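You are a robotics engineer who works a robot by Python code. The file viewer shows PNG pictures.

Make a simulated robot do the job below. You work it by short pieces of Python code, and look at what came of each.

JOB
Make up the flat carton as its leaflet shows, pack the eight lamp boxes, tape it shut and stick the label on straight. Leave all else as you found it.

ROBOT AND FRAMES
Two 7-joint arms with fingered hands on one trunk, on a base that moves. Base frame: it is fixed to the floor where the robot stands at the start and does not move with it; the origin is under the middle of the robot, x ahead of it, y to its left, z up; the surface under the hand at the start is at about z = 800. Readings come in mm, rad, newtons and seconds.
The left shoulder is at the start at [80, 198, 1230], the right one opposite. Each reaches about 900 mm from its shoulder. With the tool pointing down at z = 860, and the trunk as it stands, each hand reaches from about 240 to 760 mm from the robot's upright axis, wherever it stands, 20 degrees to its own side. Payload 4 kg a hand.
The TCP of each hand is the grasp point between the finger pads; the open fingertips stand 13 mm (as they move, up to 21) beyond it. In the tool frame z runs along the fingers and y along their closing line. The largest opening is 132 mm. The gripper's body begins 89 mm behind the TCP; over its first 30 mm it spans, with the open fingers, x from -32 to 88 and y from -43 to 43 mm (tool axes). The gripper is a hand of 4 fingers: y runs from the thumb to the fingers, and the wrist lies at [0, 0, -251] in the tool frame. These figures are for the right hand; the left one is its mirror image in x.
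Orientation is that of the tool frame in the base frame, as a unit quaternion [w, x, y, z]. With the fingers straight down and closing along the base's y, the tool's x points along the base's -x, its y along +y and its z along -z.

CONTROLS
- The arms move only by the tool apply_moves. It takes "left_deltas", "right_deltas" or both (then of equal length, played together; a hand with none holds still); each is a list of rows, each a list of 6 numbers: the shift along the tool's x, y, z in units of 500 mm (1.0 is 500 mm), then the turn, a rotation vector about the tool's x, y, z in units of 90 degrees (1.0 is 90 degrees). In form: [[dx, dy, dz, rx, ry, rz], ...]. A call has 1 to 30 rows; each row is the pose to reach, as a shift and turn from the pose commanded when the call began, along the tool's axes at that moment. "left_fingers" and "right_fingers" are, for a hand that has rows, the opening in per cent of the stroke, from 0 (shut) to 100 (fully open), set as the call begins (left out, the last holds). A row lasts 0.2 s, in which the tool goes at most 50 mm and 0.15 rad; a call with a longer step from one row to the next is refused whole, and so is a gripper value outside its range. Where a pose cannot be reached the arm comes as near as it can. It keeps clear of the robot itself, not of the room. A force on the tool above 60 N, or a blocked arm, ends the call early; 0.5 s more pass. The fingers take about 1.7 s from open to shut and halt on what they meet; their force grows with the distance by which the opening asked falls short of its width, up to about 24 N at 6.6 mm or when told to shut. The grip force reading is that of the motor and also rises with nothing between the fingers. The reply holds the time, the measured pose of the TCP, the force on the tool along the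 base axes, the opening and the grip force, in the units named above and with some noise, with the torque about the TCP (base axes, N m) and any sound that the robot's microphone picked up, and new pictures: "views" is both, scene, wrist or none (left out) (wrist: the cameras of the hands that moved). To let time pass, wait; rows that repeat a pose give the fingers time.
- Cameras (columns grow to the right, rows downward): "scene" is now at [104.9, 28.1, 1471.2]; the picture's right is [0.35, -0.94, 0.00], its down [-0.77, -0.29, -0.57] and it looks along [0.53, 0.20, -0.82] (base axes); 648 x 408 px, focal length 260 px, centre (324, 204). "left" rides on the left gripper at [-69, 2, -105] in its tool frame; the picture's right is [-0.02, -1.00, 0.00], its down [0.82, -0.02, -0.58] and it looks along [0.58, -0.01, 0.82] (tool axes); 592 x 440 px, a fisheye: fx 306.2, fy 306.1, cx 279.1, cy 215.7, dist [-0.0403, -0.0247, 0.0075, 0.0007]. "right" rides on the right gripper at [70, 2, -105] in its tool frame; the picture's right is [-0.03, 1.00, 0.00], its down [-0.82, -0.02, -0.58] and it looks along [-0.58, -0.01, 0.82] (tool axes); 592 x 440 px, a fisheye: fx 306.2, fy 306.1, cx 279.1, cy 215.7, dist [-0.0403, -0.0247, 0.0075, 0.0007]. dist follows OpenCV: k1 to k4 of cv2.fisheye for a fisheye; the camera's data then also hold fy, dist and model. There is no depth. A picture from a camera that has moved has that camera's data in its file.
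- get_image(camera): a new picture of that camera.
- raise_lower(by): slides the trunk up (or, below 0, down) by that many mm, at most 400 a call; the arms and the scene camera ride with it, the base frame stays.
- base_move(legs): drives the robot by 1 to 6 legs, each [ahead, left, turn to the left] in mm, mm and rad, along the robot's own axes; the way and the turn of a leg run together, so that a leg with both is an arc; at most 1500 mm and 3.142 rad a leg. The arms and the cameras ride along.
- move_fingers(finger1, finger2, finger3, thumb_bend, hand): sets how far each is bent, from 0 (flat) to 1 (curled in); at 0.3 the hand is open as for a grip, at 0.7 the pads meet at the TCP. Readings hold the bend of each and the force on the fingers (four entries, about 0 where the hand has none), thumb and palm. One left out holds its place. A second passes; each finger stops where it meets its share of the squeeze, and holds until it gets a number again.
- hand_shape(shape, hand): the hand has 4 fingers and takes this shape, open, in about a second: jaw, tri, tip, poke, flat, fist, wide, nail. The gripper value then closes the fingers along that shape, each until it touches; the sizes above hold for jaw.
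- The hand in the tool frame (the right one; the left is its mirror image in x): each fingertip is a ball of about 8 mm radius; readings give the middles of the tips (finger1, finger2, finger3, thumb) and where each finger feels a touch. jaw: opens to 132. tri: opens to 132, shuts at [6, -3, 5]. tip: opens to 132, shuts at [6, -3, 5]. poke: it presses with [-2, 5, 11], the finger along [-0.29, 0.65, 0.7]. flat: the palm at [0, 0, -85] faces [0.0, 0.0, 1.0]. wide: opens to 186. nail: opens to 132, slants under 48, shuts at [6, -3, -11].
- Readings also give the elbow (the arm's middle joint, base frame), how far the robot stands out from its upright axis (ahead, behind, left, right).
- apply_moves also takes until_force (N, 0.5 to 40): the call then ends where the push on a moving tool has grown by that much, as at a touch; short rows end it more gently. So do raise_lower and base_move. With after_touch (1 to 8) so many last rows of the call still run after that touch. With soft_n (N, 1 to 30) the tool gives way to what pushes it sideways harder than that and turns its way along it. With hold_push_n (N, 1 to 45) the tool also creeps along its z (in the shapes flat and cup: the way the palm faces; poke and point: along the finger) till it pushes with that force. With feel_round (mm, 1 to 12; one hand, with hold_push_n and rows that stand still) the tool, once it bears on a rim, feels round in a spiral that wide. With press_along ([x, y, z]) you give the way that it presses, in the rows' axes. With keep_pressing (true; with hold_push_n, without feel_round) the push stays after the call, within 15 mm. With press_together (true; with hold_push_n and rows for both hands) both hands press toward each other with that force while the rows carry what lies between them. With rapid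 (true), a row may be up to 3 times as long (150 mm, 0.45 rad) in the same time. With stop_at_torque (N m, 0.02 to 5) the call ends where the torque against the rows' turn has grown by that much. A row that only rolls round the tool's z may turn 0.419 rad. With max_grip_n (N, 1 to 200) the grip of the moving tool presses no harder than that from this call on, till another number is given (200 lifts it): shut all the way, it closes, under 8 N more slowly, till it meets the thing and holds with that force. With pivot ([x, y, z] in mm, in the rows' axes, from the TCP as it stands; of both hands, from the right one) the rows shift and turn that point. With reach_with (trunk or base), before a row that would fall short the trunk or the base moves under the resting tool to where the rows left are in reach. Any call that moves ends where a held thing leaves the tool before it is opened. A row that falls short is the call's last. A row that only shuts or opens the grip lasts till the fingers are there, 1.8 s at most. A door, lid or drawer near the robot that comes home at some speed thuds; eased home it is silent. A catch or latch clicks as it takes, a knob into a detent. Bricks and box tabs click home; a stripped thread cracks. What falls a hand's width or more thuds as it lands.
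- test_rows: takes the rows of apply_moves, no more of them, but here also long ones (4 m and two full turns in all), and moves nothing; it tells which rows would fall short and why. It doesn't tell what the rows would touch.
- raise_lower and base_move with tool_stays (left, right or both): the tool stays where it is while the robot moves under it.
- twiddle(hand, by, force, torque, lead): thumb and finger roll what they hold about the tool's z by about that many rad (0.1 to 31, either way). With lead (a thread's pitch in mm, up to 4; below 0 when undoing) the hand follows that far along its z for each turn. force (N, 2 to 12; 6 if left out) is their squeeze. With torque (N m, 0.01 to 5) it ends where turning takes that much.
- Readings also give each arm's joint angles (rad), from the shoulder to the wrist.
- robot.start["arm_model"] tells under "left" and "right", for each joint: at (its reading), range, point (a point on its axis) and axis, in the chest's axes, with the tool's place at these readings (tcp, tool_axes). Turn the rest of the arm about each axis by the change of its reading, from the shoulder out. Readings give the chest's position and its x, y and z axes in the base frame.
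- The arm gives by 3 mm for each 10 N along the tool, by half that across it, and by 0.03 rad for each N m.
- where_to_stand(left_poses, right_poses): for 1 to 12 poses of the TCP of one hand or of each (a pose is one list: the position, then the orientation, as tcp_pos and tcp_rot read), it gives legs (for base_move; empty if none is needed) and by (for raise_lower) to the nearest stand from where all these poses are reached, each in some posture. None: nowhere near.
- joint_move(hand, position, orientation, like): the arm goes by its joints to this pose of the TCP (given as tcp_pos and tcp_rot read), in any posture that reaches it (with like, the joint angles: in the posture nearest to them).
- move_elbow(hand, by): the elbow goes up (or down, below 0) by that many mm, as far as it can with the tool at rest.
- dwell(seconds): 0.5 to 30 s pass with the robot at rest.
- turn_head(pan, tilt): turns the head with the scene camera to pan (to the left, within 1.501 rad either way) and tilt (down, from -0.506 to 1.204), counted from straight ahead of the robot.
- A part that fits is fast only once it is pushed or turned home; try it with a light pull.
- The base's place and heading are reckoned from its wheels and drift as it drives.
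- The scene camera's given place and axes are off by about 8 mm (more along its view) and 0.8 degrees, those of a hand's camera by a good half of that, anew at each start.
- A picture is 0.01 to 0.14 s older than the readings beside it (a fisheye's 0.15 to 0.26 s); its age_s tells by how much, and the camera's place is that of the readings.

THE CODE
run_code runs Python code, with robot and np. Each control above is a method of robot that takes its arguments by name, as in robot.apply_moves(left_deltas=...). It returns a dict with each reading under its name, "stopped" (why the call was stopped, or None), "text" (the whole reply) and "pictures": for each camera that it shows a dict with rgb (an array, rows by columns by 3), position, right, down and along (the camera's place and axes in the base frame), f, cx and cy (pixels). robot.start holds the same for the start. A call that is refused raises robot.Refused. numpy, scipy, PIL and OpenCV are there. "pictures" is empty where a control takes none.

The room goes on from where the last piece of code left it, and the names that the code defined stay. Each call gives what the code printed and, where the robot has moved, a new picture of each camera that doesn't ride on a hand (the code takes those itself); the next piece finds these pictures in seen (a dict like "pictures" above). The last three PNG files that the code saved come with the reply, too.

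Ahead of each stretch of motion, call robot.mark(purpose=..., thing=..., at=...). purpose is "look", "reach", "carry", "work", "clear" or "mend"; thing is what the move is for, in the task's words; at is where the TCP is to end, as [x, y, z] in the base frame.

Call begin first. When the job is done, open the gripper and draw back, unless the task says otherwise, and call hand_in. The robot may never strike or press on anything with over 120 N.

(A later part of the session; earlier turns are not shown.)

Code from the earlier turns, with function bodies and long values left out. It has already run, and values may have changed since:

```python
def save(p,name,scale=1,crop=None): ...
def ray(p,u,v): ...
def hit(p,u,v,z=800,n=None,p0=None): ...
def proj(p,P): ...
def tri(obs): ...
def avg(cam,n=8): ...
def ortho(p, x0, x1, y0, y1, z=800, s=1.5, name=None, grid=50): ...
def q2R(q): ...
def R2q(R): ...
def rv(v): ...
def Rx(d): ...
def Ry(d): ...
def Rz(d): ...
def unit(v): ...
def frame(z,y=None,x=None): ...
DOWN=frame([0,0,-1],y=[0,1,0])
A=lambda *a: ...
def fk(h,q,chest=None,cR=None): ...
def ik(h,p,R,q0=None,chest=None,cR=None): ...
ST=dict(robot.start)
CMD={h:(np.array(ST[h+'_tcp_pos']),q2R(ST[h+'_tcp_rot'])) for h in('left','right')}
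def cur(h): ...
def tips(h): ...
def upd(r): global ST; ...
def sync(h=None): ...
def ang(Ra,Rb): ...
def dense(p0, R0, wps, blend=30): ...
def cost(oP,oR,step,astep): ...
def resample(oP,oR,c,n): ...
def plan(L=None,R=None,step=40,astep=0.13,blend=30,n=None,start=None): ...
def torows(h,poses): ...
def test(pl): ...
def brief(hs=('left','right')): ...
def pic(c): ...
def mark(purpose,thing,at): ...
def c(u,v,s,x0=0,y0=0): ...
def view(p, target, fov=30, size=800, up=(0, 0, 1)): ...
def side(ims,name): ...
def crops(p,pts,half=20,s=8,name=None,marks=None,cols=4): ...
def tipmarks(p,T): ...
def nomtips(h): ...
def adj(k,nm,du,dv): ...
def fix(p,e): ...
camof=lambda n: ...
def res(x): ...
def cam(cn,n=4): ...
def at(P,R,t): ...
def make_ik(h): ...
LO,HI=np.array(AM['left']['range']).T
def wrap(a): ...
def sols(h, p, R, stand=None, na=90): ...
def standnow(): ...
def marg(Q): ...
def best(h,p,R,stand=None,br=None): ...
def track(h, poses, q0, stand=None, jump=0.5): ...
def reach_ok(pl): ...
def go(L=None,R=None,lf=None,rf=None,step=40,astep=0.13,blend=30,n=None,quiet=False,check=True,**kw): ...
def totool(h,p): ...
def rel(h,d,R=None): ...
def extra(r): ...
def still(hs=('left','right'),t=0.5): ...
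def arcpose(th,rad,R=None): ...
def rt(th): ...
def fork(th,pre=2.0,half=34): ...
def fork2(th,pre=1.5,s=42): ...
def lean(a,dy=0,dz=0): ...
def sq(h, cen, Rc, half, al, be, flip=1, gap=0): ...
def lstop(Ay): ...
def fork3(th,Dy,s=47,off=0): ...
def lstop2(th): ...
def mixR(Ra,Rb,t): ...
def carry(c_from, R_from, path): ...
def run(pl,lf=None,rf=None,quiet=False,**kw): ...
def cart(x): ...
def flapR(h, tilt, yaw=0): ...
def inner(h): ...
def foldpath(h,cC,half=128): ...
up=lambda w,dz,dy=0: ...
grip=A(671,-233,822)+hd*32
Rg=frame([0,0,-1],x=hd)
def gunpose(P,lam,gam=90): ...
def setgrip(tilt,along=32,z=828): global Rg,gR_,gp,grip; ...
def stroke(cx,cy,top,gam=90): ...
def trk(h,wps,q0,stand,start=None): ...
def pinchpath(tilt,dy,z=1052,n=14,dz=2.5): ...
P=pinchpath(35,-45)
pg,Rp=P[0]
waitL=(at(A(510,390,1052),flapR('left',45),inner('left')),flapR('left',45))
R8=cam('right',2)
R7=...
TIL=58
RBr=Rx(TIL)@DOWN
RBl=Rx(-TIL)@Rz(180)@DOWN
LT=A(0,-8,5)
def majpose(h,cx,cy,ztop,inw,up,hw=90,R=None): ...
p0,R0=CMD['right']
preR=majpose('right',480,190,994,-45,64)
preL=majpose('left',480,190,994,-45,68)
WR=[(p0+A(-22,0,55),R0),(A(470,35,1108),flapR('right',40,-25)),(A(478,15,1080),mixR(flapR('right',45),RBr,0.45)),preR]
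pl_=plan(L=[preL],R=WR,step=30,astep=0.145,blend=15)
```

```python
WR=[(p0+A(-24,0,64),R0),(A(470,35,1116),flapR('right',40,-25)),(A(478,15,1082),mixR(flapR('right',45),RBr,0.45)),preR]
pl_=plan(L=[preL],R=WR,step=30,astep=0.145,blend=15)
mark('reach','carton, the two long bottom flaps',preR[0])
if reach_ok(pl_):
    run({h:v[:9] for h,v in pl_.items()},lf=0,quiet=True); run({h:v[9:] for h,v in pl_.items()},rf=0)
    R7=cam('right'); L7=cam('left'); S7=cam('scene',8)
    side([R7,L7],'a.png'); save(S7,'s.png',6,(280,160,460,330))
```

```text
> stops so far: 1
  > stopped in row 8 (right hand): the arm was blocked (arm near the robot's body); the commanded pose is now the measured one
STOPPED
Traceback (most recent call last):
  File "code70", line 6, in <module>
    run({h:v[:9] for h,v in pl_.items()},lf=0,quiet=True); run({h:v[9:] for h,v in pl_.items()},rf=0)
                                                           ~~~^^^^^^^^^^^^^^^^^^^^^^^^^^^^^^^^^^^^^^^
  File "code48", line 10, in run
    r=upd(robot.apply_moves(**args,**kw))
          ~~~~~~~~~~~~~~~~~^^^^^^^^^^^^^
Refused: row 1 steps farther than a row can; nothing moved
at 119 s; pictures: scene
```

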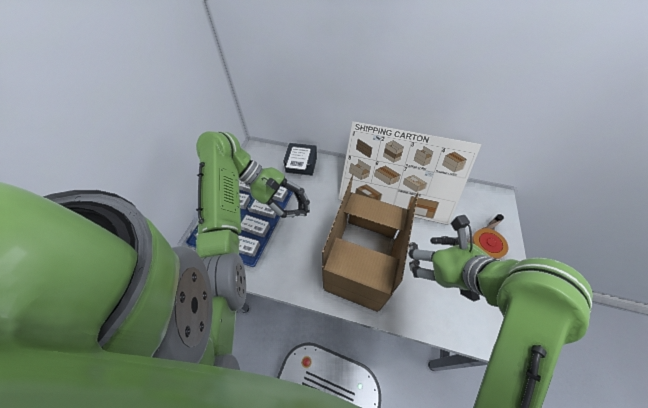

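```python
sync(); brief(); print(ST['right_elbow'],ST['left_elbow'],ST['chest position'])
print(fk('right',ST['right_joint angles'])[2].round())
Q=sols('right',*cur('right')); Q=Q[(Q[:,5]<0)&(marg(Q)>-0.05)]; print(Q.round(2))
print(best('right',*preR))
print(test(plan(L=[preL],R=WR[1:],step=30,astep=0.145,blend=15)))
```

```text
L p [ 501.1  382.1 1052.1] err [0. 0. 0.] 0.000 F [-0.1, 0.1, 0.4] M [0.02, -0.01, -0.01] op 0.0 ff [0.0, 0.0, 0.1, 0.1, 0.0, 0.0] q [ 0.53 -0.46  1.56  0.67  2.15 -2.87  0.67]
R p [ 459.9   64.8 1118.9] err [0. 0. 0.] 0.000 F [0.7, -0.2, 0.0] M [-0.03, 0.0, -0.01] op 33.0 ff [0.0, 0.0, 0.0, 0.1, 0.0, 0.0] q [-0.01 -1.17  1.4   1.97  1.03 -2.    1.76]
[66.6, -29.0, 1169.5] [228.9, 414.2, 1194.1] [70.2, 170.4, 1388.1]
[[ 1.480e+02 -2.800e+01  1.488e+03]
 [ 1.480e+02 -2.800e+01  1.388e+03]
 [-6.000e+00 -2.900e+01  1.323e+03]
 [ 6.600e+01 -2.900e+01  1.167e+03]
 [ 1.660e+02 -2.800e+01  1.196e+03]
 [ 3.340e+02 -2.700e+01  1.318e+03]
 [ 3.690e+02 -1.000e+00  1.263e+03]]
[[-0.01 -1.19  1.42  1.95  1.02 -1.98  1.74]
 [-0.01 -1.13  1.36  1.99  1.05 -2.03  1.78]
 [-0.01 -1.06  1.3   2.02  1.08 -2.08  1.82]
 [-0.01 -0.99  1.23  2.05  1.11 -2.13  1.87]
 [-0.01 -0.92  1.17  2.09  1.15 -2.19  1.91]
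 [-0.01 -0.85  1.1   2.13  1.18 -2.25  1.96]
 [-0.01 -0.79  1.03  2.17  1.23 -2.3   2.01]
 [-0.01 -0.72  0.95  2.21  1.27 -2.37  2.07]
 [-0.01 -0.65  0.87  2.26  1.32 -2.43  2.13]
 [-0.01 -0.57  0.79  2.3   1.38 -2.5   2.2 ]
 [-0.01 -0.5   0.7   2.36  1.44 -2.57  2.27]
 [-0.01 -0.42  0.6   2.41  1.52 -2.66  2.36]
 [-0.01 -0.33  0.49  2.48  1.61 -2.75  2.46]
 [-0.01 -0.24  0.36  2.55  1.73 -2.88  2.59]]
{1: (-0.08, array([ 0.37, -0.46,  1.13,  1.25,  2.94,  2.88,  0.38])), -1: (0.16, array([ 0.37, -0.61,  1.43,  0.99,  2.21, -2.7 , -0.4 ]))}
every row is in reach
at 119 s; pictures: scene
```

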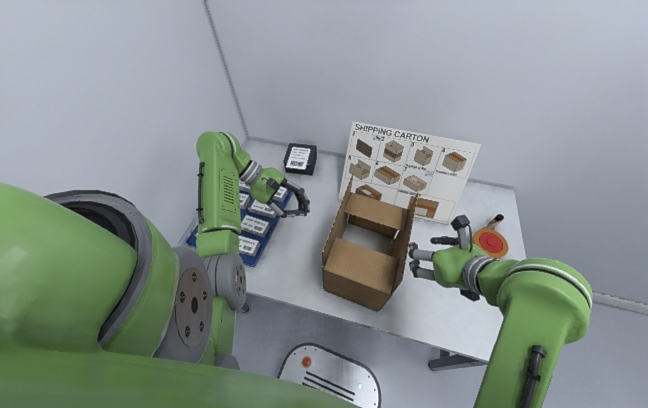

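```python
LO[1]=-1.0
res_=[]
for bx in(0,20,40,60):
  for by in(110,140,170):
    for cz in(1340,1385,1428):
        st=(bx,by,0,cz)
        S=stroke(525,190,996,90)
        m=dict(foldR=min(best('right',*majpose('right',480,190,994,i,u),st,-1)[0] for i,u in[(-40,64),(60,9)]),
         foldL=min(best('left',*majpose('left',480,190,994,i,u),st,-1)[0] for i,u in[(-40,64),(100,9),(35,9)]),
         pick=best('right',grip,Rg,st,-1)[0],start=best('right',*S[0],st,-1)[0],end=min(best('right',*s,st,-1)[0] for s in S[6:9]))
        res_.append((min(m.values()),st,m))
for r_ in sorted(res_,key=lambda x:-x[0])[:10]: print(r_)
```

```text
(0.18, (60, 170, 0, 1428), {'foldR': 0.3, 'foldL': 0.19, 'pick': 0.32, 'start': 0.48, 'end': 0.18})
(0.13, (40, 170, 0, 1385), {'foldR': 0.25, 'foldL': 0.13, 'pick': 0.43, 'start': 0.49, 'end': 0.19})
(0.11, (60, 140, 0, 1428), {'foldR': 0.4, 'foldL': 0.11, 'pick': 0.47, 'start': 0.47, 'end': 0.2})
(0.08, (60, 170, 0, 1385), {'foldR': 0.21, 'foldL': 0.08, 'pick': 0.57, 'start': 0.59, 'end': 0.13})
(0.06, (20, 170, 0, 1340), {'foldR': 0.17, 'foldL': 0.06, 'pick': 0.48, 'start': 0.4, 'end': 0.18})
(0.06, (60, 110, 0, 1428), {'foldR': 0.5, 'foldL': 0.06, 'pick': 0.55, 'start': 0.47, 'end': 0.21})
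(0.03, (40, 140, 0, 1385), {'foldR': 0.33, 'foldL': 0.03, 'pick': 0.53, 'start': 0.47, 'end': 0.14})
(-0.01, (40, 170, 0, 1340), {'foldR': 0.11, 'foldL': -0.01, 'pick': 0.56, 'start': 0.57, 'end': 0.14})
(-0.03, (20, 140, 0, 1340), {'foldR': 0.26, 'foldL': -0.03, 'pick': 0.5, 'start': 0.46, 'end': 0.18})
(-0.03, (60, 140, 0, 1385), {'foldR': 0.29, 'foldL': -0.03, 'pick': 0.64, 'start': 0.62, 'end': 0.09})
at 119 s; pictures: none, as the robot has not moved
```

```python
print(ST['trunk travel left (down, up)'])
mark('reach','carton, the two long bottom flaps',preR[0])
r=upd(robot.raise_lower(by=38)); extra(r); sync(); print(ST['chest position'])
WR=[(A(490,30,1120),flapR('right',42,-15)),(A(490,25,1085),mixR(flapR('right',45),RBr,0.5)),preR]
preR=majpose('right',490,190,994,-35,64); preL=majpose('left',490,190,994,-35,68); WR[-1]=preR
r=go(L=[preL],R=WR,step=30,astep=0.145,blend=15,rf=0)
R7=cam('right'); L7=cam('left'); S7=cam('scene',8)
side([R7,L7],'a.png'); save(S7,'s.png',6,(280,160,460,330))
```

```text
[-798.0, 42.0]
  > stops so far: 1
[69.5, 171.2, 1423.4]
  > stops so far: 1
L p [ 489.3  315.4 1071. ] err [-0.7  0.4 -0.4] 0.006 F [1.1, 0.6, 0.2] M [-0.01, 0.03, -0.01] op 0.0 ff [0.1, 0.0, 0.1, 0.0, 0.0, 0.1] q [ 0.45 -0.49  1.31  0.91  2.21 -2.74 -0.48]
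R p [ 489.5   63.7 1067.9] err [-0.5 -1.3  0.5] 0.002 F [-0.5, -0.6, -0.2] M [0.03, -0.01, 0.0] op 0.0 ff [0.0, 0.0, 0.0, 0.0, 0.0, 0.0] q [ 0.34 -0.23  0.64  1.52  2.34 -2.79 -0.2 ]
at 125 s; pictures: scene, a.png, s.png
```

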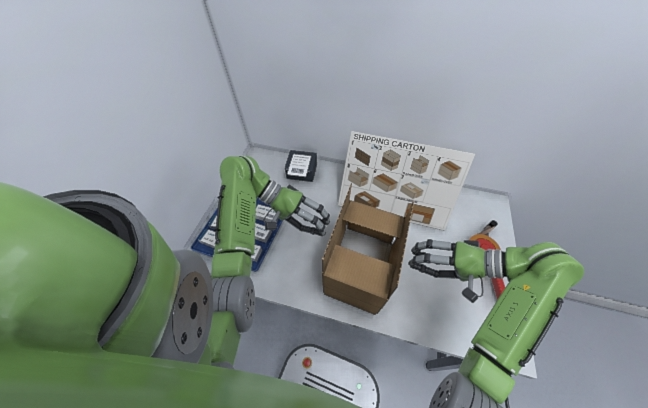

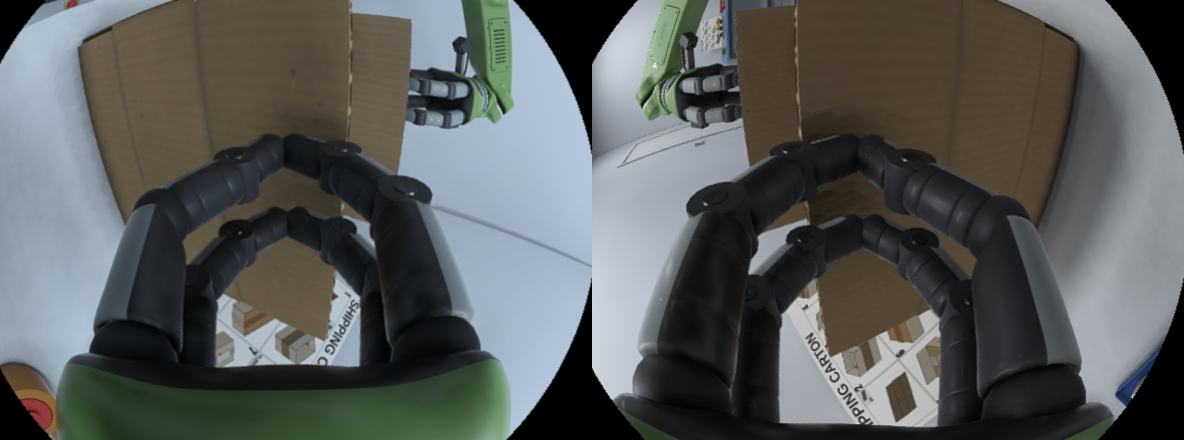

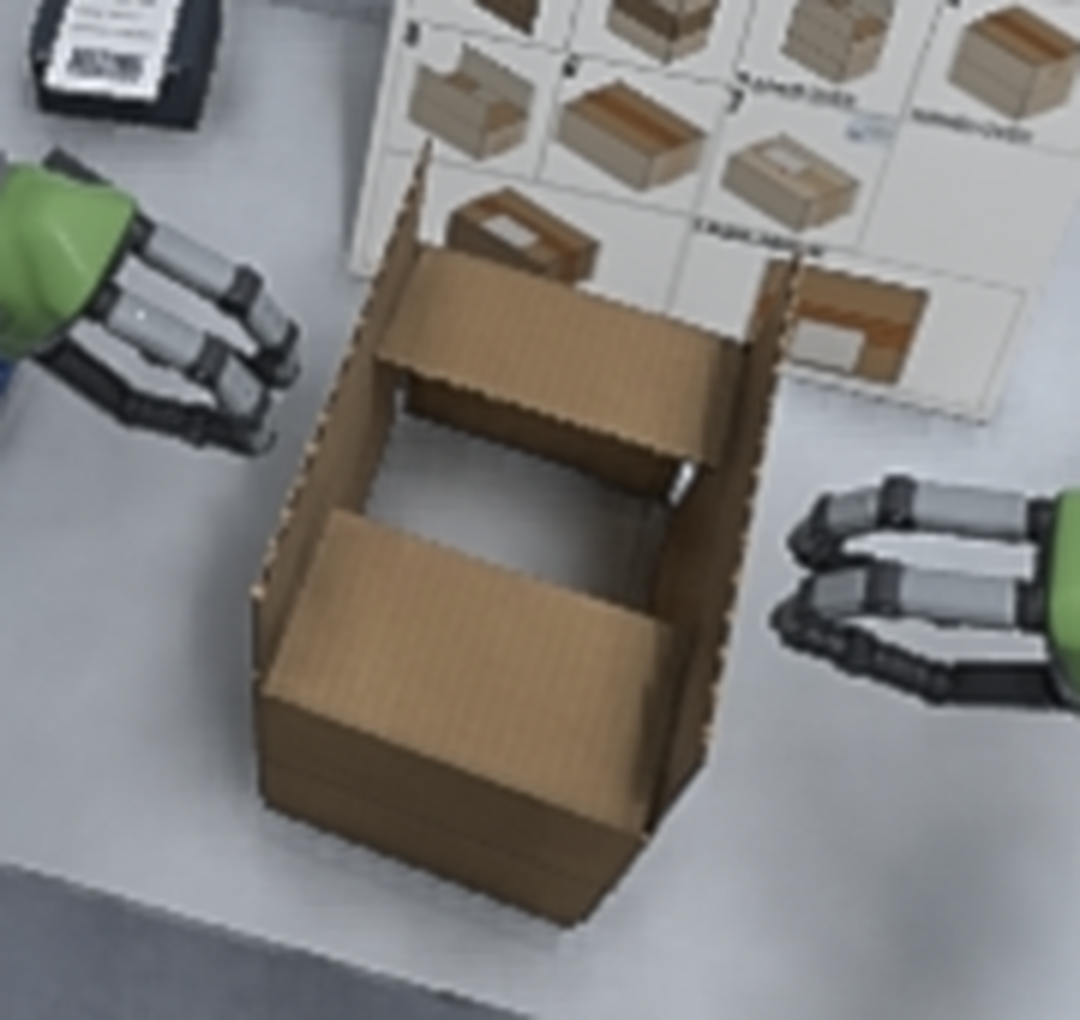

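```python
cc=lambda u,v:c(u,v,6,280,160)
print('majors',[hit(S7,*cc(u,v),z=1084).round(1) for u,v in[(256,595),(430,140),(798,255),(707,755)]])
print('hinges',[hit(S7,*cc(u,v),z=991).round(1) for u,v in[(428,247),(745,345),(265,690),(645,835)]])
for z in(991,1005,1020): print(z,[hit(S7,*cc(u,v),z=z).round(1) for u,v in[(378,352),(713,462),(335,510),(675,625)]])
print('feet',[hit(S7,*cc(u,v),z=802).round(1) for u,v in[(265,803),(570,927)]])
print('R far',tri([(S7,*cc(798,255)),(R7,326,339)]),'L far',tri([(S7,*cc(430,140)),(L7,830-592,356)]))
print('L near',tri([(S7,*cc(256,595)),(R7,412,19)]),'R near',tri([(S7,*cc(707,755)),(L7,736-592,11)]))
print('feet',hit(R7,79,47,z=801),hit(L7,1079-592,42,z=801))
```

```text
majors [array([ 397.7,  282.2, 1084. ]), array([ 649.5,  286.5, 1084. ]), array([ 644. ,  105.6, 1084. ]), array([ 397.8,   98.4, 1084. ])]
hinges [array([653.7, 280.4, 991. ]), array([652.1, 108.1, 991. ]), array([393. , 276.4, 991. ]), array([390.9, 101.8, 991. ])]
991 [array([580.9, 284.8, 991. ]), array([578.8, 110.2, 991. ]), array([488.4, 276.1, 991. ]), array([488.7, 109.8, 991. ])]
1005 [array([ 572.4,  282.9, 1005. ]), array([ 570.3,  111.8, 1005. ]), array([ 481.8,  274.4, 1005. ]), array([ 482.1,  111.5, 1005. ])]
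1020 [array([ 563.3,  280.9, 1020. ]), array([ 561.3,  113.6, 1020. ]), array([ 474.7,  272.6, 1020. ]), array([ 475. ,  113.3, 1020. ])]
feet [array([396. , 277.3, 802. ]), array([392.6, 103.8, 802. ])]
R far (array([ 647.35404129,  103.73934515, 1082.21004479]), [array([ 0.7, -0.3]), array([-0.2, -2.3])]) L far (array([ 650.42406118,  286.97578486, 1083.33633281]), [array([-0.1, -0.1]), array([ 0. , -0.5])])
L near (array([ 397.67339659,  282.15869962, 1083.87864357]), [array([-0.,  0.]), array([0. , 0.1])]) R near (array([ 396.29376373,   98.71477469, 1084.07656205]), [array([-0.3,  0.6]), array([-0.6,  1.3])])
feet [397.13578492  97.67204707 801.        ] [394.73744773 282.43571958 801.        ]
at 125 s; pictures: none, as the robot has not moved
```

```python
CX,CY,ZTOP=490,192.3,995
PL=[(-12,68),(5,67),(20,63),(35,59),(48,53),(60,47),(70,42),(80,37),(92,32),(100,26),(101,17),(101,9)]
PR=[(-12,64),(5,63),(20,59),(34,52),(46,42),(54,30),(59,19),(60,12),(60,10),(60,10),(60,10),(60,10)]
ML=[majpose('left',CX,CY,ZTOP,i,u,92) for i,u in PL]; MR=[majpose('right',CX,CY,ZTOP,i,u,92) for i,u in PR]
mark('work','carton: fold the two long bottom flaps',MR[-1][0])
pl_={'left':ML,'right':MR}; print(reach_ok(pl_))
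run({'left':ML[:4],'right':MR[:4]})
R7=cam('right',2); L7=cam('left',2); S7=cam('scene',4)
side([R7,L7],'a.png'); save(S7,'s.png',6,(280,160,460,330))
```

```text
True
  > stops so far: 2, the hardest at 68 N
  > stopped in row 4 (right hand): the force on the tool passed its limit at 68 N (the readings are from after the stop); the commanded pose is now the measured one
STOPPED
L p [ 494.1  281.4 1071.9] err [0. 0. 0.] 0.000 F [0.8, 10.0, 2.3] M [-0.05, 0.05, -0.18] op 0.0 ff [0.0, 0.1, 0.0, 0.0, 0.0, 0.0] q [ 0.35 -0.51  1.25  1.04  2.09 -2.6  -0.53]
R p [ 495.5  103.4 1066.1] err [0. 0. 0.] 0.000 F [-0.3, -8.3, 2.3] M [-0.01, 0.02, 0.07] op 0.0 ff [0.0, 0.0, 0.1, 0.0, 0.1, 0.0] q [ 0.22 -0.22  0.56  1.62  2.11 -2.55 -0.32]
at 127 s; hardest force stop 68 N; pictures: scene, a.png, s.png
```

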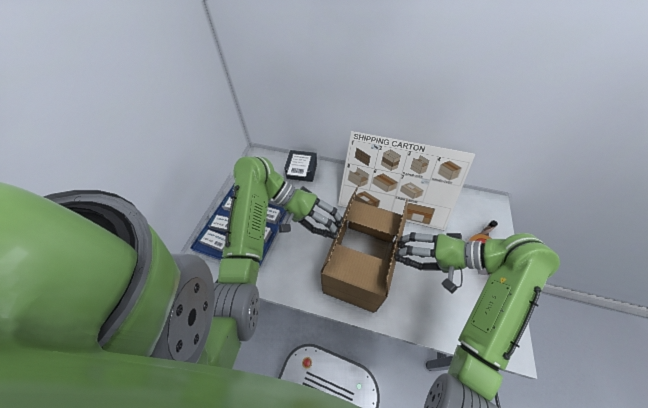

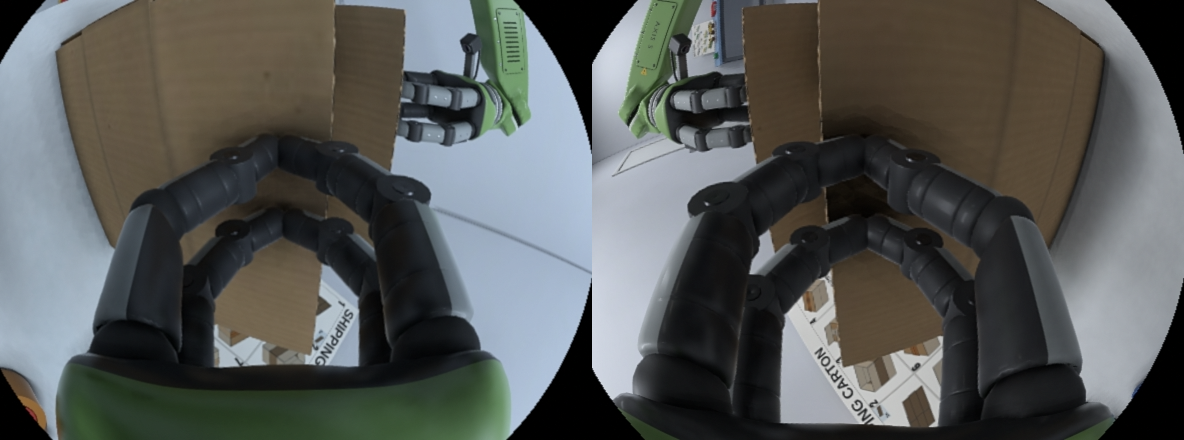

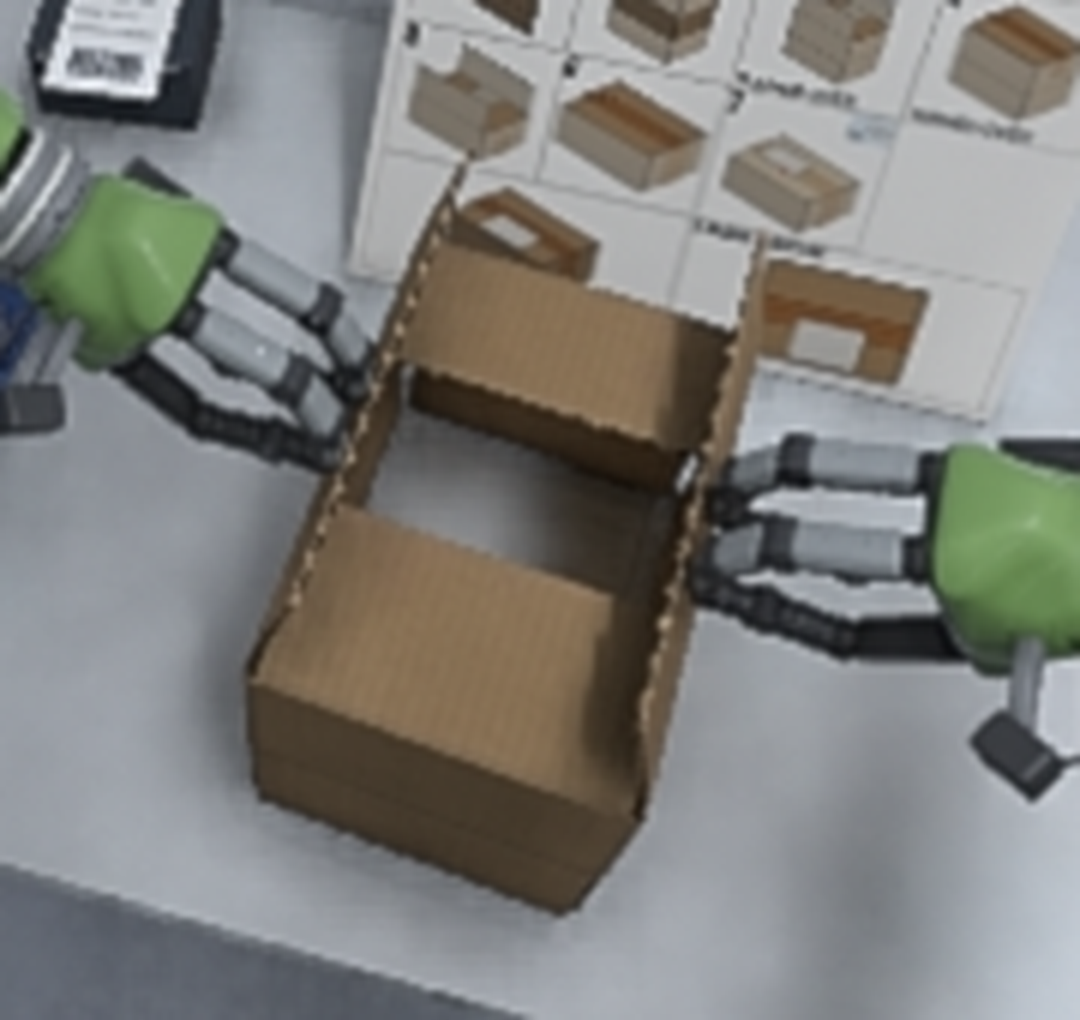

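```python
mark('mend','carton, long flaps',CMD['right'][0]+A(0,-28,0))
Rh=flapR('left',4)
go(L=[rel('left',[0,30,4])],R=[rel('right',[0,-28,0])],step=12)
S7=cam('scene',6); save(S7,'s.png',6,(280,160,460,330))
R7=cam('right',2); L7=cam('left',2); side([R7,L7],'a.png')
```

```text
> stops so far: 2, the hardest at 68 N
L p [ 492.5  309.1 1074.8] err [-1.6 -2.3 -1.1] 0.011 F [-0.3, -0.6, -0.3] M [0.0, 0.01, 0.0] op 0.0 ff [0.0, 0.0, 0.0, 0.0, 0.0, 0.1] q [ 0.42 -0.49  1.31  0.94  2.17 -2.71 -0.5 ]
R p [ 493.3   79.  1066.5] err [-2.2  3.6  0.4] 0.007 F [-0.5, 0.1, 0.1] M [-0.02, -0.06, -0.01] op 0.0 ff [0.0, 0.1, 0.1, 0.0, 0.1, 0.1] q [ 0.3  -0.22  0.6   1.57  2.21 -2.66 -0.28]
at 128 s; pictures: scene, s.png, a.png
```

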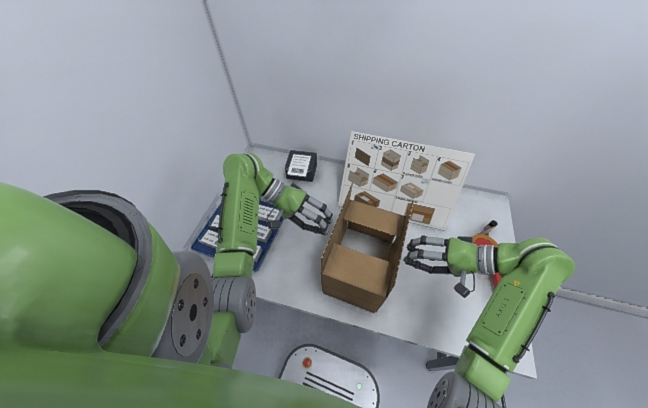

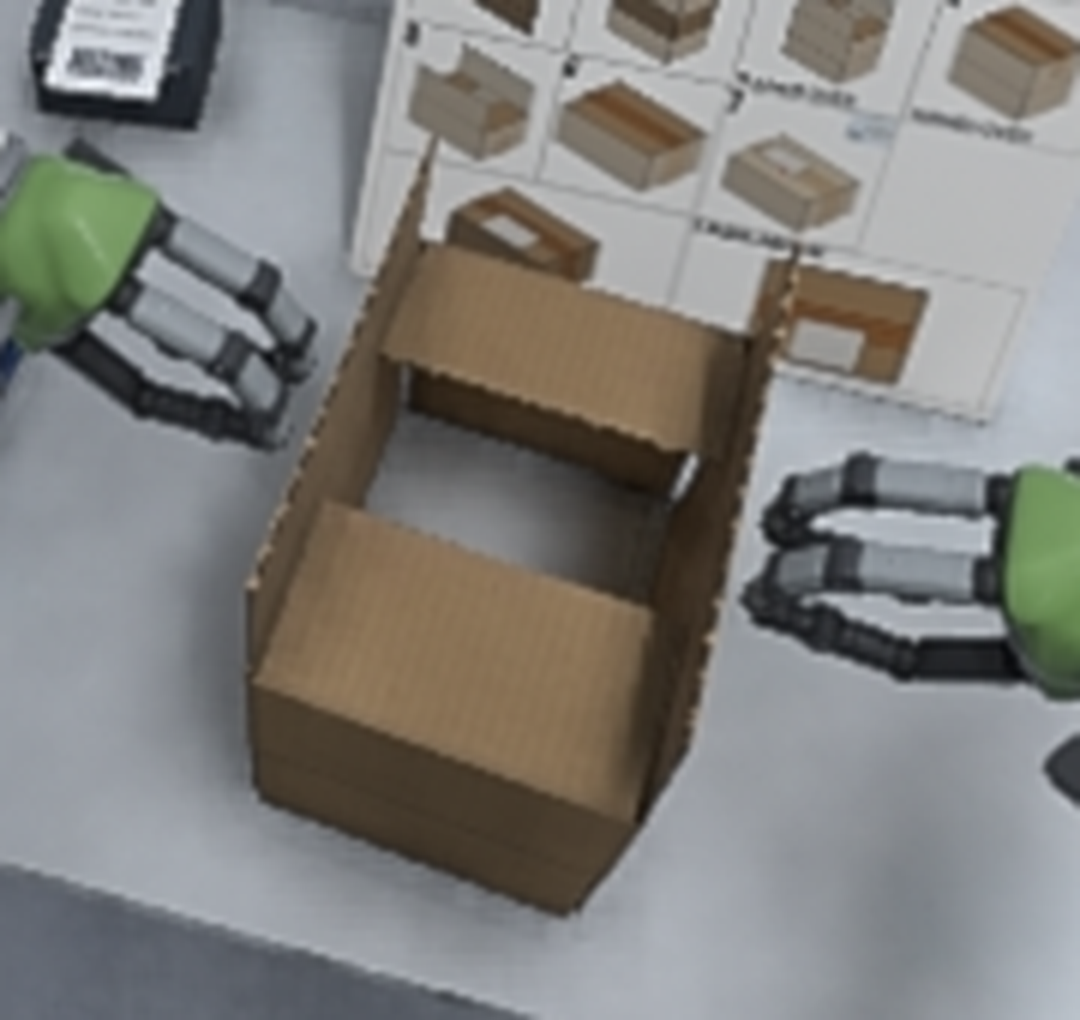

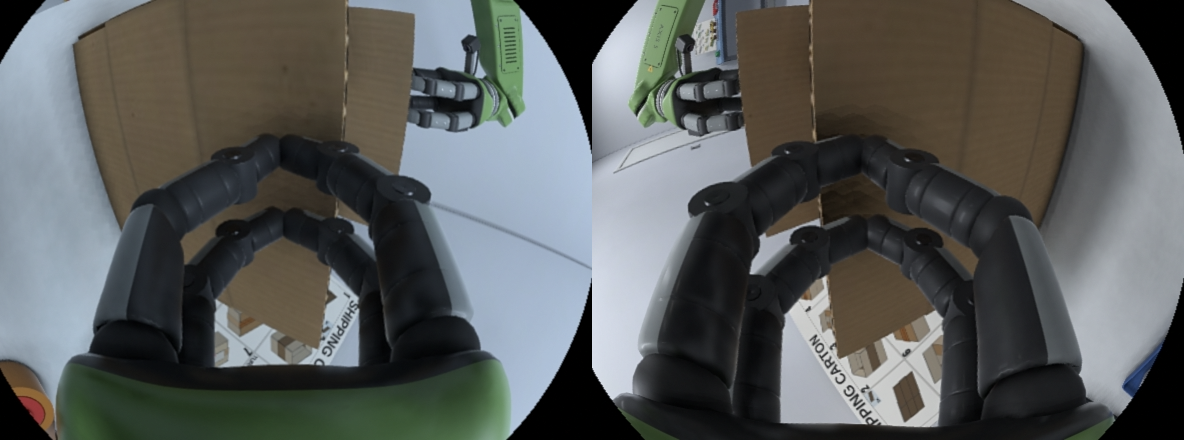

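```python
print('majors',[hit(S7,*cc(u,v),z=1084).round(1) for u,v in[(250,585),(433,138),(798,255),(690,740)]])
print('hinges',[hit(S7,*cc(u,v),z=991).round(1) for u,v in[(426,243),(745,340),(257,680),(637,820)]])
print([hit(S7,*cc(u,v),z=1012).round(1) for u,v in[(384,353),(700,452),(325,500),(652,608)]])
CX0,CY=525.,195.
hold=(at(A(CX0,CY+36,999-5),Rh,A(0,0,5)),Rh)
Ra=flapR('left',24)
WL=[(A(500,322,1112),mixR(RBl,Ra,0.4)),(A(518,275,1122),Ra),(A(CX0,CY+36,1110),flapR('left',14)),(A(CX0,CY+36,1060),flapR('left',5)),(hold[0]+A(0,0,35),Rh)]
pl_=plan(L=WL,step=25,astep=0.14,blend=15); print(len(pl_['left']),test(pl_))
for p,R in pl_['left']:
    T=np.array([[18,66,5],[-18,66,5],[18,-66,5],[-18,-66,5]])@R.T+p; print(p.round(),T[:,1].round(),T[:,2].round(),(p+R@A(35,0,-95)).round())
```

```text
majors [array([ 401.,  286., 1084.]), array([ 651.4,  285.6, 1084. ]), array([ 644.1,  105.6, 1084. ]), array([ 401.3,  105.7, 1084. ])]
hinges [array([655.9, 282.2, 991. ]), array([655.2, 108.8, 991. ]), array([396.2, 281.5, 991. ]), array([396. , 106.5, 991. ])]
[array([ 568.7,  279. , 1012. ]), array([ 569.3,  119.6, 1012. ]), array([ 481.8,  279.7, 1012. ]), array([ 483.2,  123.8, 1012. ])]
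17 every row is in reach
[ 495.  314. 1083.] [273. 270. 349. 346.] [1132. 1135. 1025. 1028.] [ 527.  394. 1136.]
[ 496.  316. 1090.] [277. 270. 354. 347.] [1136. 1141. 1033. 1039.] [ 525.  398. 1143.]
[ 498.  318. 1098.] [281. 271. 357. 347.] [1139. 1147. 1042. 1050.] [ 522.  401. 1151.]
[ 499.  319. 1104.] [285. 271. 359. 345.] [1140. 1151. 1051. 1061.] [ 520.  402. 1158.]
[ 501.  318. 1109.] [288. 270. 358. 340.] [1140. 1152. 1059. 1071.] [ 518.  401. 1164.]
[ 503.  314. 1113.] [289. 269. 353. 333.] [1138. 1152. 1066. 1080.] [ 516.  397. 1169.]
[ 505.  309. 1115.] [289. 266. 346. 323.] [1134. 1149. 1072. 1088.] [ 515.  391. 1174.]
[ 507.  303. 1116.] [288. 262. 338. 311.] [1129. 1145. 1079. 1095.] [ 515.  383. 1177.]
[ 510.  297. 1117.] [288. 260. 328. 299.] [1125. 1141. 1085. 1102.] [ 515.  375. 1181.]
[ 512.  290. 1119.] [288. 258. 317. 287.] [1120. 1136. 1092. 1109.] [ 515.  367. 1185.]
[ 515.  283. 1120.] [288. 256. 306. 274.] [1116. 1131. 1100. 1115.] [ 516.  357. 1189.]
[ 518.  273. 1120.] [285. 252. 291. 258.] [1111. 1125. 1106. 1120.] [ 518.  344. 1193.]
[ 521.  253. 1116.] [269. 235. 269. 235.] [1105. 1117. 1105. 1117.] [ 521.  317. 1194.]
[ 525.  233. 1105.] [250. 215. 250. 215.] [1096. 1105. 1096. 1105.] [ 525.  290. 1189.]
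[ 525.  231. 1082.] [248. 212. 248. 212.] [1074. 1080. 1074. 1080.] [ 525.  280. 1170.]
[ 525.  231. 1058.] [249. 213. 249. 213.] [1051. 1054. 1051. 1054.] [ 525.  275. 1149.]
[ 525.  231. 1034.] [249. 213. 249. 213.] [1028. 1030. 1028. 1030.] [ 525.  273. 1126.]
at 128 s; pictures: scene
```

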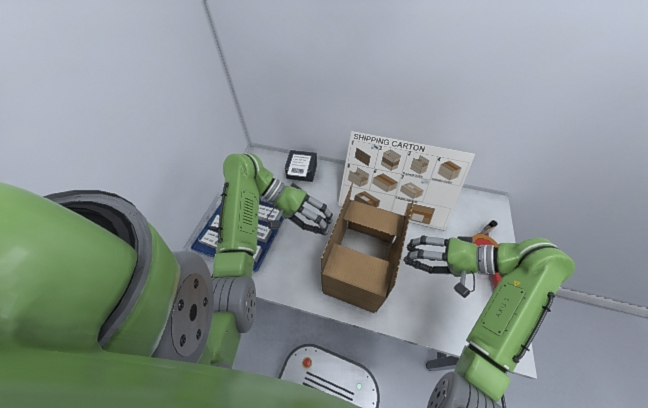

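```python
mark('reach','carton, the two short bottom flaps',hold[0])
run(pl_,lf=88)
mark('work','carton: hold the short flaps down',hold[0])
go(L=[hold],step=6,until_force=10)
print(tips('left').round(1))
S7=cam('scene',4); save(S7,'s.png',6,(280,160,460,330))
R7=cam('right',2); L7=cam('left',2); side([R7,L7],'a.png')
```

```text
> stops so far: 2, the hardest at 68 N
L p [ 524.2  226.8 1032.7] err [-0.8 -4.5 -1.3] 0.011 F [-0.5, 0.1, 0.4] M [0.03, 0.01, 0.0] op 115.8 ff [0.0, 0.0, 0.0, 0.1, 0.1, 0.1] q [-0.32 -0.36  1.28  1.06  1.07 -2.52  1.35]
  > left_touch: [-, [22.0, 71.8, 13.0], [23.7, -71.0, 12.3], -]
  > stops so far: 2, the hardest at 68 N
L p [ 523.6  226.3 1000.4] err [-1.4 -5.   1.4] 0.009 F [-0.3, -0.5, 1.4] M [0.04, -0.02, 0.02] op 115.8 ff [0.1, 1.0, 1.2, 0.1, 0.0, 0.0] q [-0.32 -0.34  1.17  1.09  0.99 -2.41  1.26]
[[589.8 208.1 995.8]
 [589.4 244.2 994.5]
 [457.9 243.7 994.1]
 [457.6 208.  996.2]]
at 134 s; pictures: scene, s.png, a.png
```

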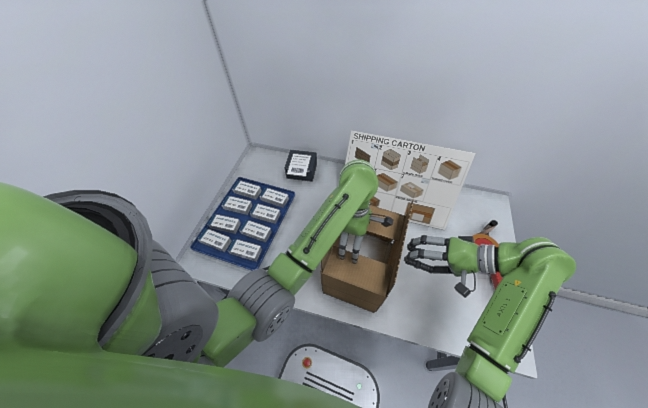

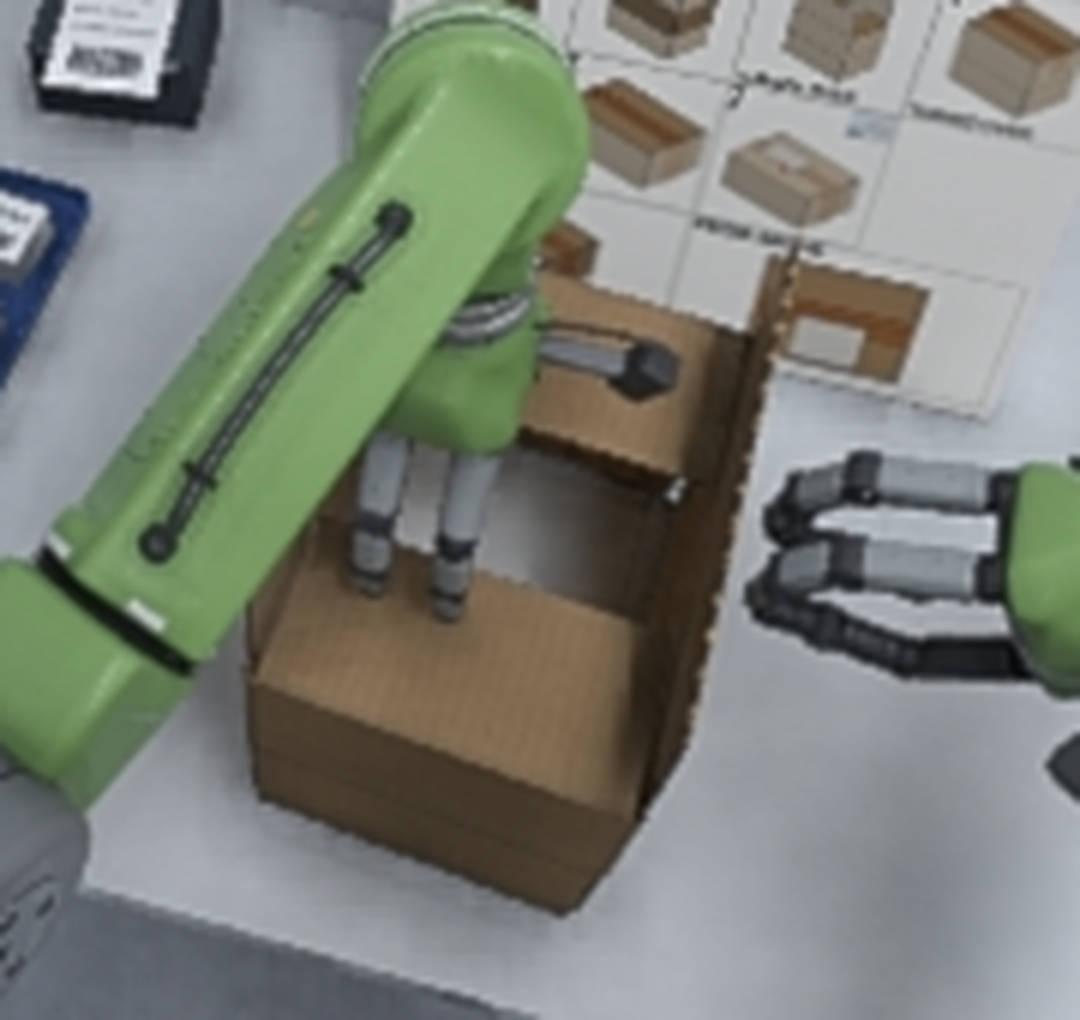

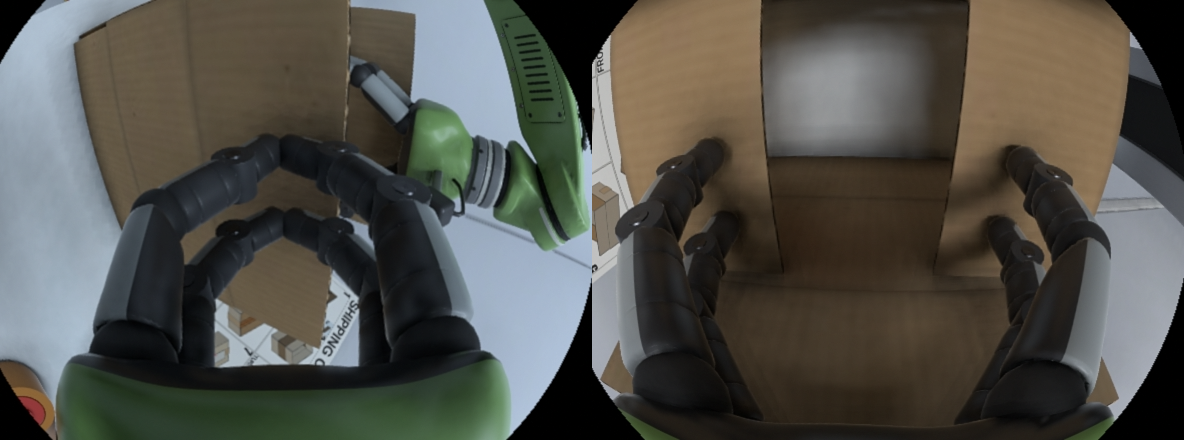

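```python
sync()
def arcpts(phis,rs,off=11.5): return [(r*np.sin(np.radians(a))-off*np.cos(np.radians(a)),r*np.cos(np.radians(a))+off*np.sin(np.radians(a))) for a,r in zip(phis,rs)]
PR=[(-20,72)]+arcpts([0,12,25,38,50,62,74,84,90],[72,71,69,67,65,63,62,61,60])
MR=[majpose('right',520,195,993.5,i,u,90) for i,u in PR]
mark('work','carton: fold the right long bottom flap',MR[-1][0])
go(R=MR,step=8,blend=0,until_force=9)
print(tips('right').round(1)); brief(['left'])
S7=cam('scene',4); save(S7,'s.png',6,(280,160,460,330))
R7=cam('right',2); L7=cam('left',2); side([R7,L7],'a.png')
```

```text
> left_touch: [-, [23.2, 71.2, 13.4], [23.3, -70.6, 12.0], -]
  > stops so far: 2, the hardest at 68 N
R p [ 518.3  164.  1014. ] err [-1.7 -1.  -0.4] 0.003 F [0.7, -1.0, 0.9] M [0.0, 0.0, -0.03] op 0.0 ff [0.1, 0.0, 0.0, 0.1, 0.1, 0.0] q [ 0.05 -0.14  0.46  1.48  1.78 -2.16 -0.65]
[[ 500.   170.7 1014.8]
 [ 536.3  170.5 1016.1]
 [ 536.1  166.1 1007.8]
 [ 500.   165.  1006.1]]
L p [ 523.4  226.4 1000.1] err [-0.2  0.1 -0.3] 0.002 F [0.6, 0.6, 1.4] M [0.04, -0.04, 0.01] op 115.5 ff [0.0, 0.9, 0.6, 0.0, 0.0, 0.0] q [-0.32 -0.34  1.17  1.09  0.98 -2.41  1.26]
at 140 s; pictures: scene, s.png, a.png
```

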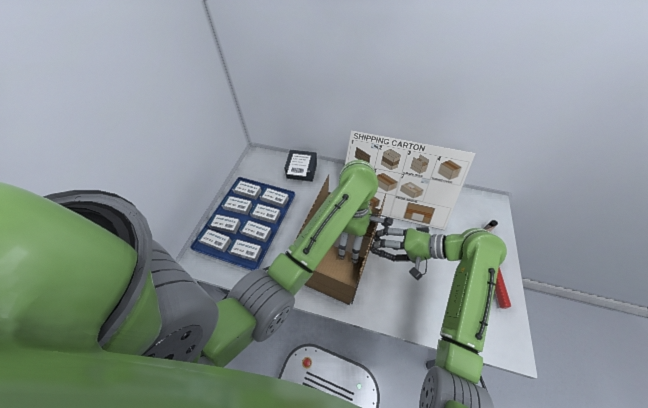

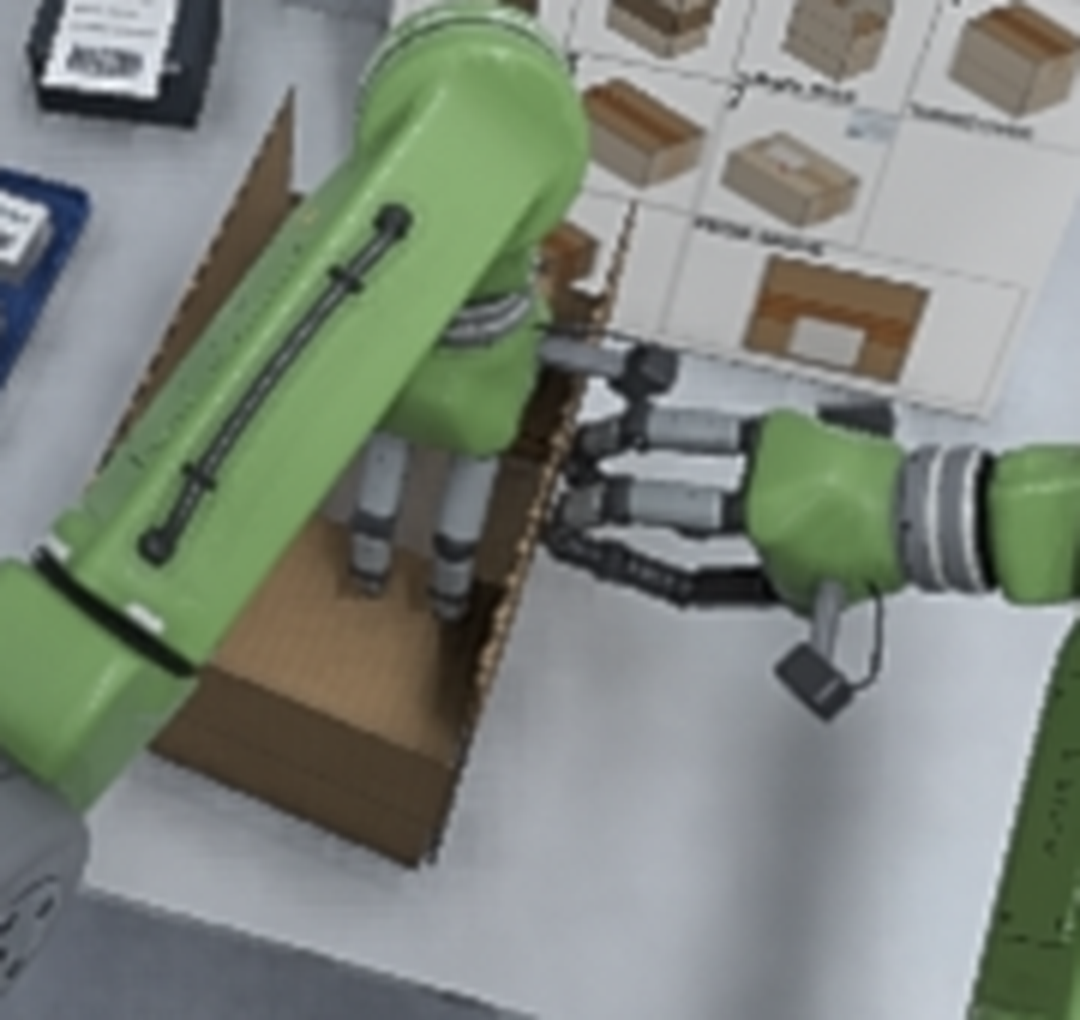

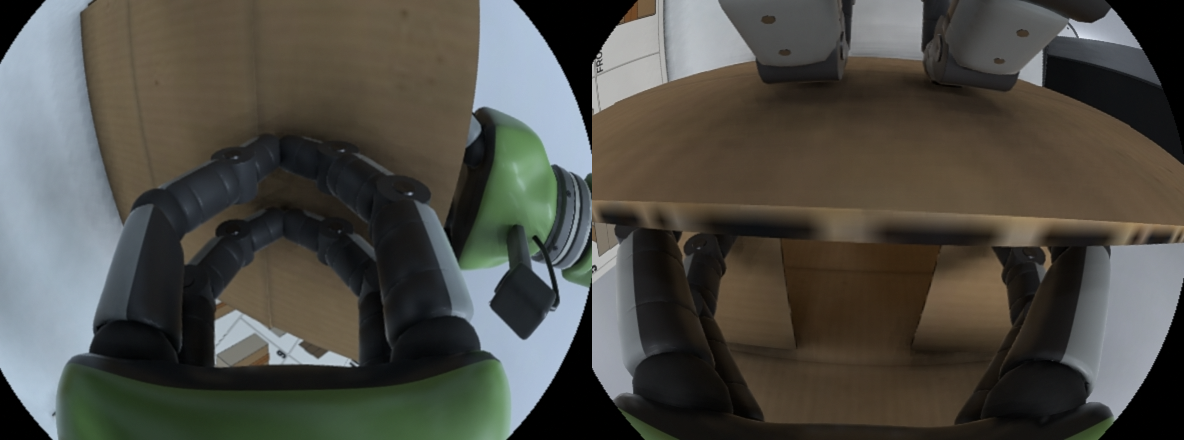

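```python
print('majors',[hit(S7,*cc(u,v),z=1084).round(1) for u,v in[(292,88),(100,472),(635,203),(478,700)]])
print('hinges',[hit(S7,*cc(u,v),z=991).round(1) for u,v in[(297,195),(452,768)]],'feet',[hit(S7,*cc(u,v),z=802).round(1) for u,v in[(150,745),(420,868)]])
print('L crease',[hit(L7,u,v,z=994).round(1) for u,v in[(200,358),(330,362)]],[hit(L7,u,v,z=984).round(1) for u,v in[(203,348),(321,351),(190,240),(347,248)]])
```

```text
majors [array([ 655.2,  360.2, 1084. ]), array([ 425. ,  362.5, 1084. ]), array([ 644.9,  182.9, 1084. ]), array([ 386.7,  185.4, 1084. ])]
hinges [array([660. , 357.6, 991. ]), array([388.3, 186.8, 991. ])] feet [array([402.5, 348.4, 802. ]), array([392.6, 186.5, 802. ])]
L crease [array([572.5, 356.7, 994. ]), array([481.6, 355.2, 994. ])] [array([572.2, 358. , 984. ]), array([487.2, 355.3, 984. ]), array([564.9, 259.6, 984. ]), array([485.6, 261.4, 984. ])]
at 140 s; pictures: none, as the robot has not moved
```

```python
R0_=flapR('left',0); sync('left')
WL=[(A(524,230,1060),Rh),(A(525,262,1114),Rh),(A(525,345,1116),flapR('left',2)),(A(525,360,1104),R0_)]
WR=[majpose('right',520,195,993.5,-22,72,90)]
pl_=plan(L=WL,R=WR,step=30,blend=12); print(test(pl_)); print([p.round() for p,R in pl_['left']])
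mark('mend','carton, left long flap',WL[-1][0])
if reach_ok(pl_):
    run(pl_); L7=cam('left',3); R7=cam('right',2); side([R7,L7],'a.png'); save(L7,'l.png',2)
```

```text
every row is in reach
[array([ 524.,  228., 1028.]), array([ 524.,  230., 1055.]), array([ 524.,  242., 1080.]), array([ 525.,  256., 1104.]), array([ 525.,  280., 1114.]), array([ 525.,  308., 1115.]), array([ 525.,  336., 1116.]), array([ 525.,  360., 1104.])]
  > stops so far: 2, the hardest at 68 N
L p [ 525.3  362.3 1102.8] err [ 0.3  2.3 -1.2] 0.001 F [0.6, -0.1, 0.4] M [-0.02, 0.0, 0.0] op 116.2 ff [0.0, 0.0, 0.1, 0.0, 0.0, 0.1] q [-0.01 -0.49  1.63  0.92  1.29 -2.85  1.3 ]
R p [ 516.3   83.7 1074.5] err [-3.7  0.7 -0.4] 0.005 F [0.7, 0.6, 0.2] M [0.02, 0.0, 0.05] op 0.0 ff [0.0, 0.0, 0.0, 0.0, 0.1, 0.1] q [ 0.27 -0.14  0.61  1.49  2.2  -2.64 -0.27]
at 142 s; pictures: scene, a.png, l.png
```

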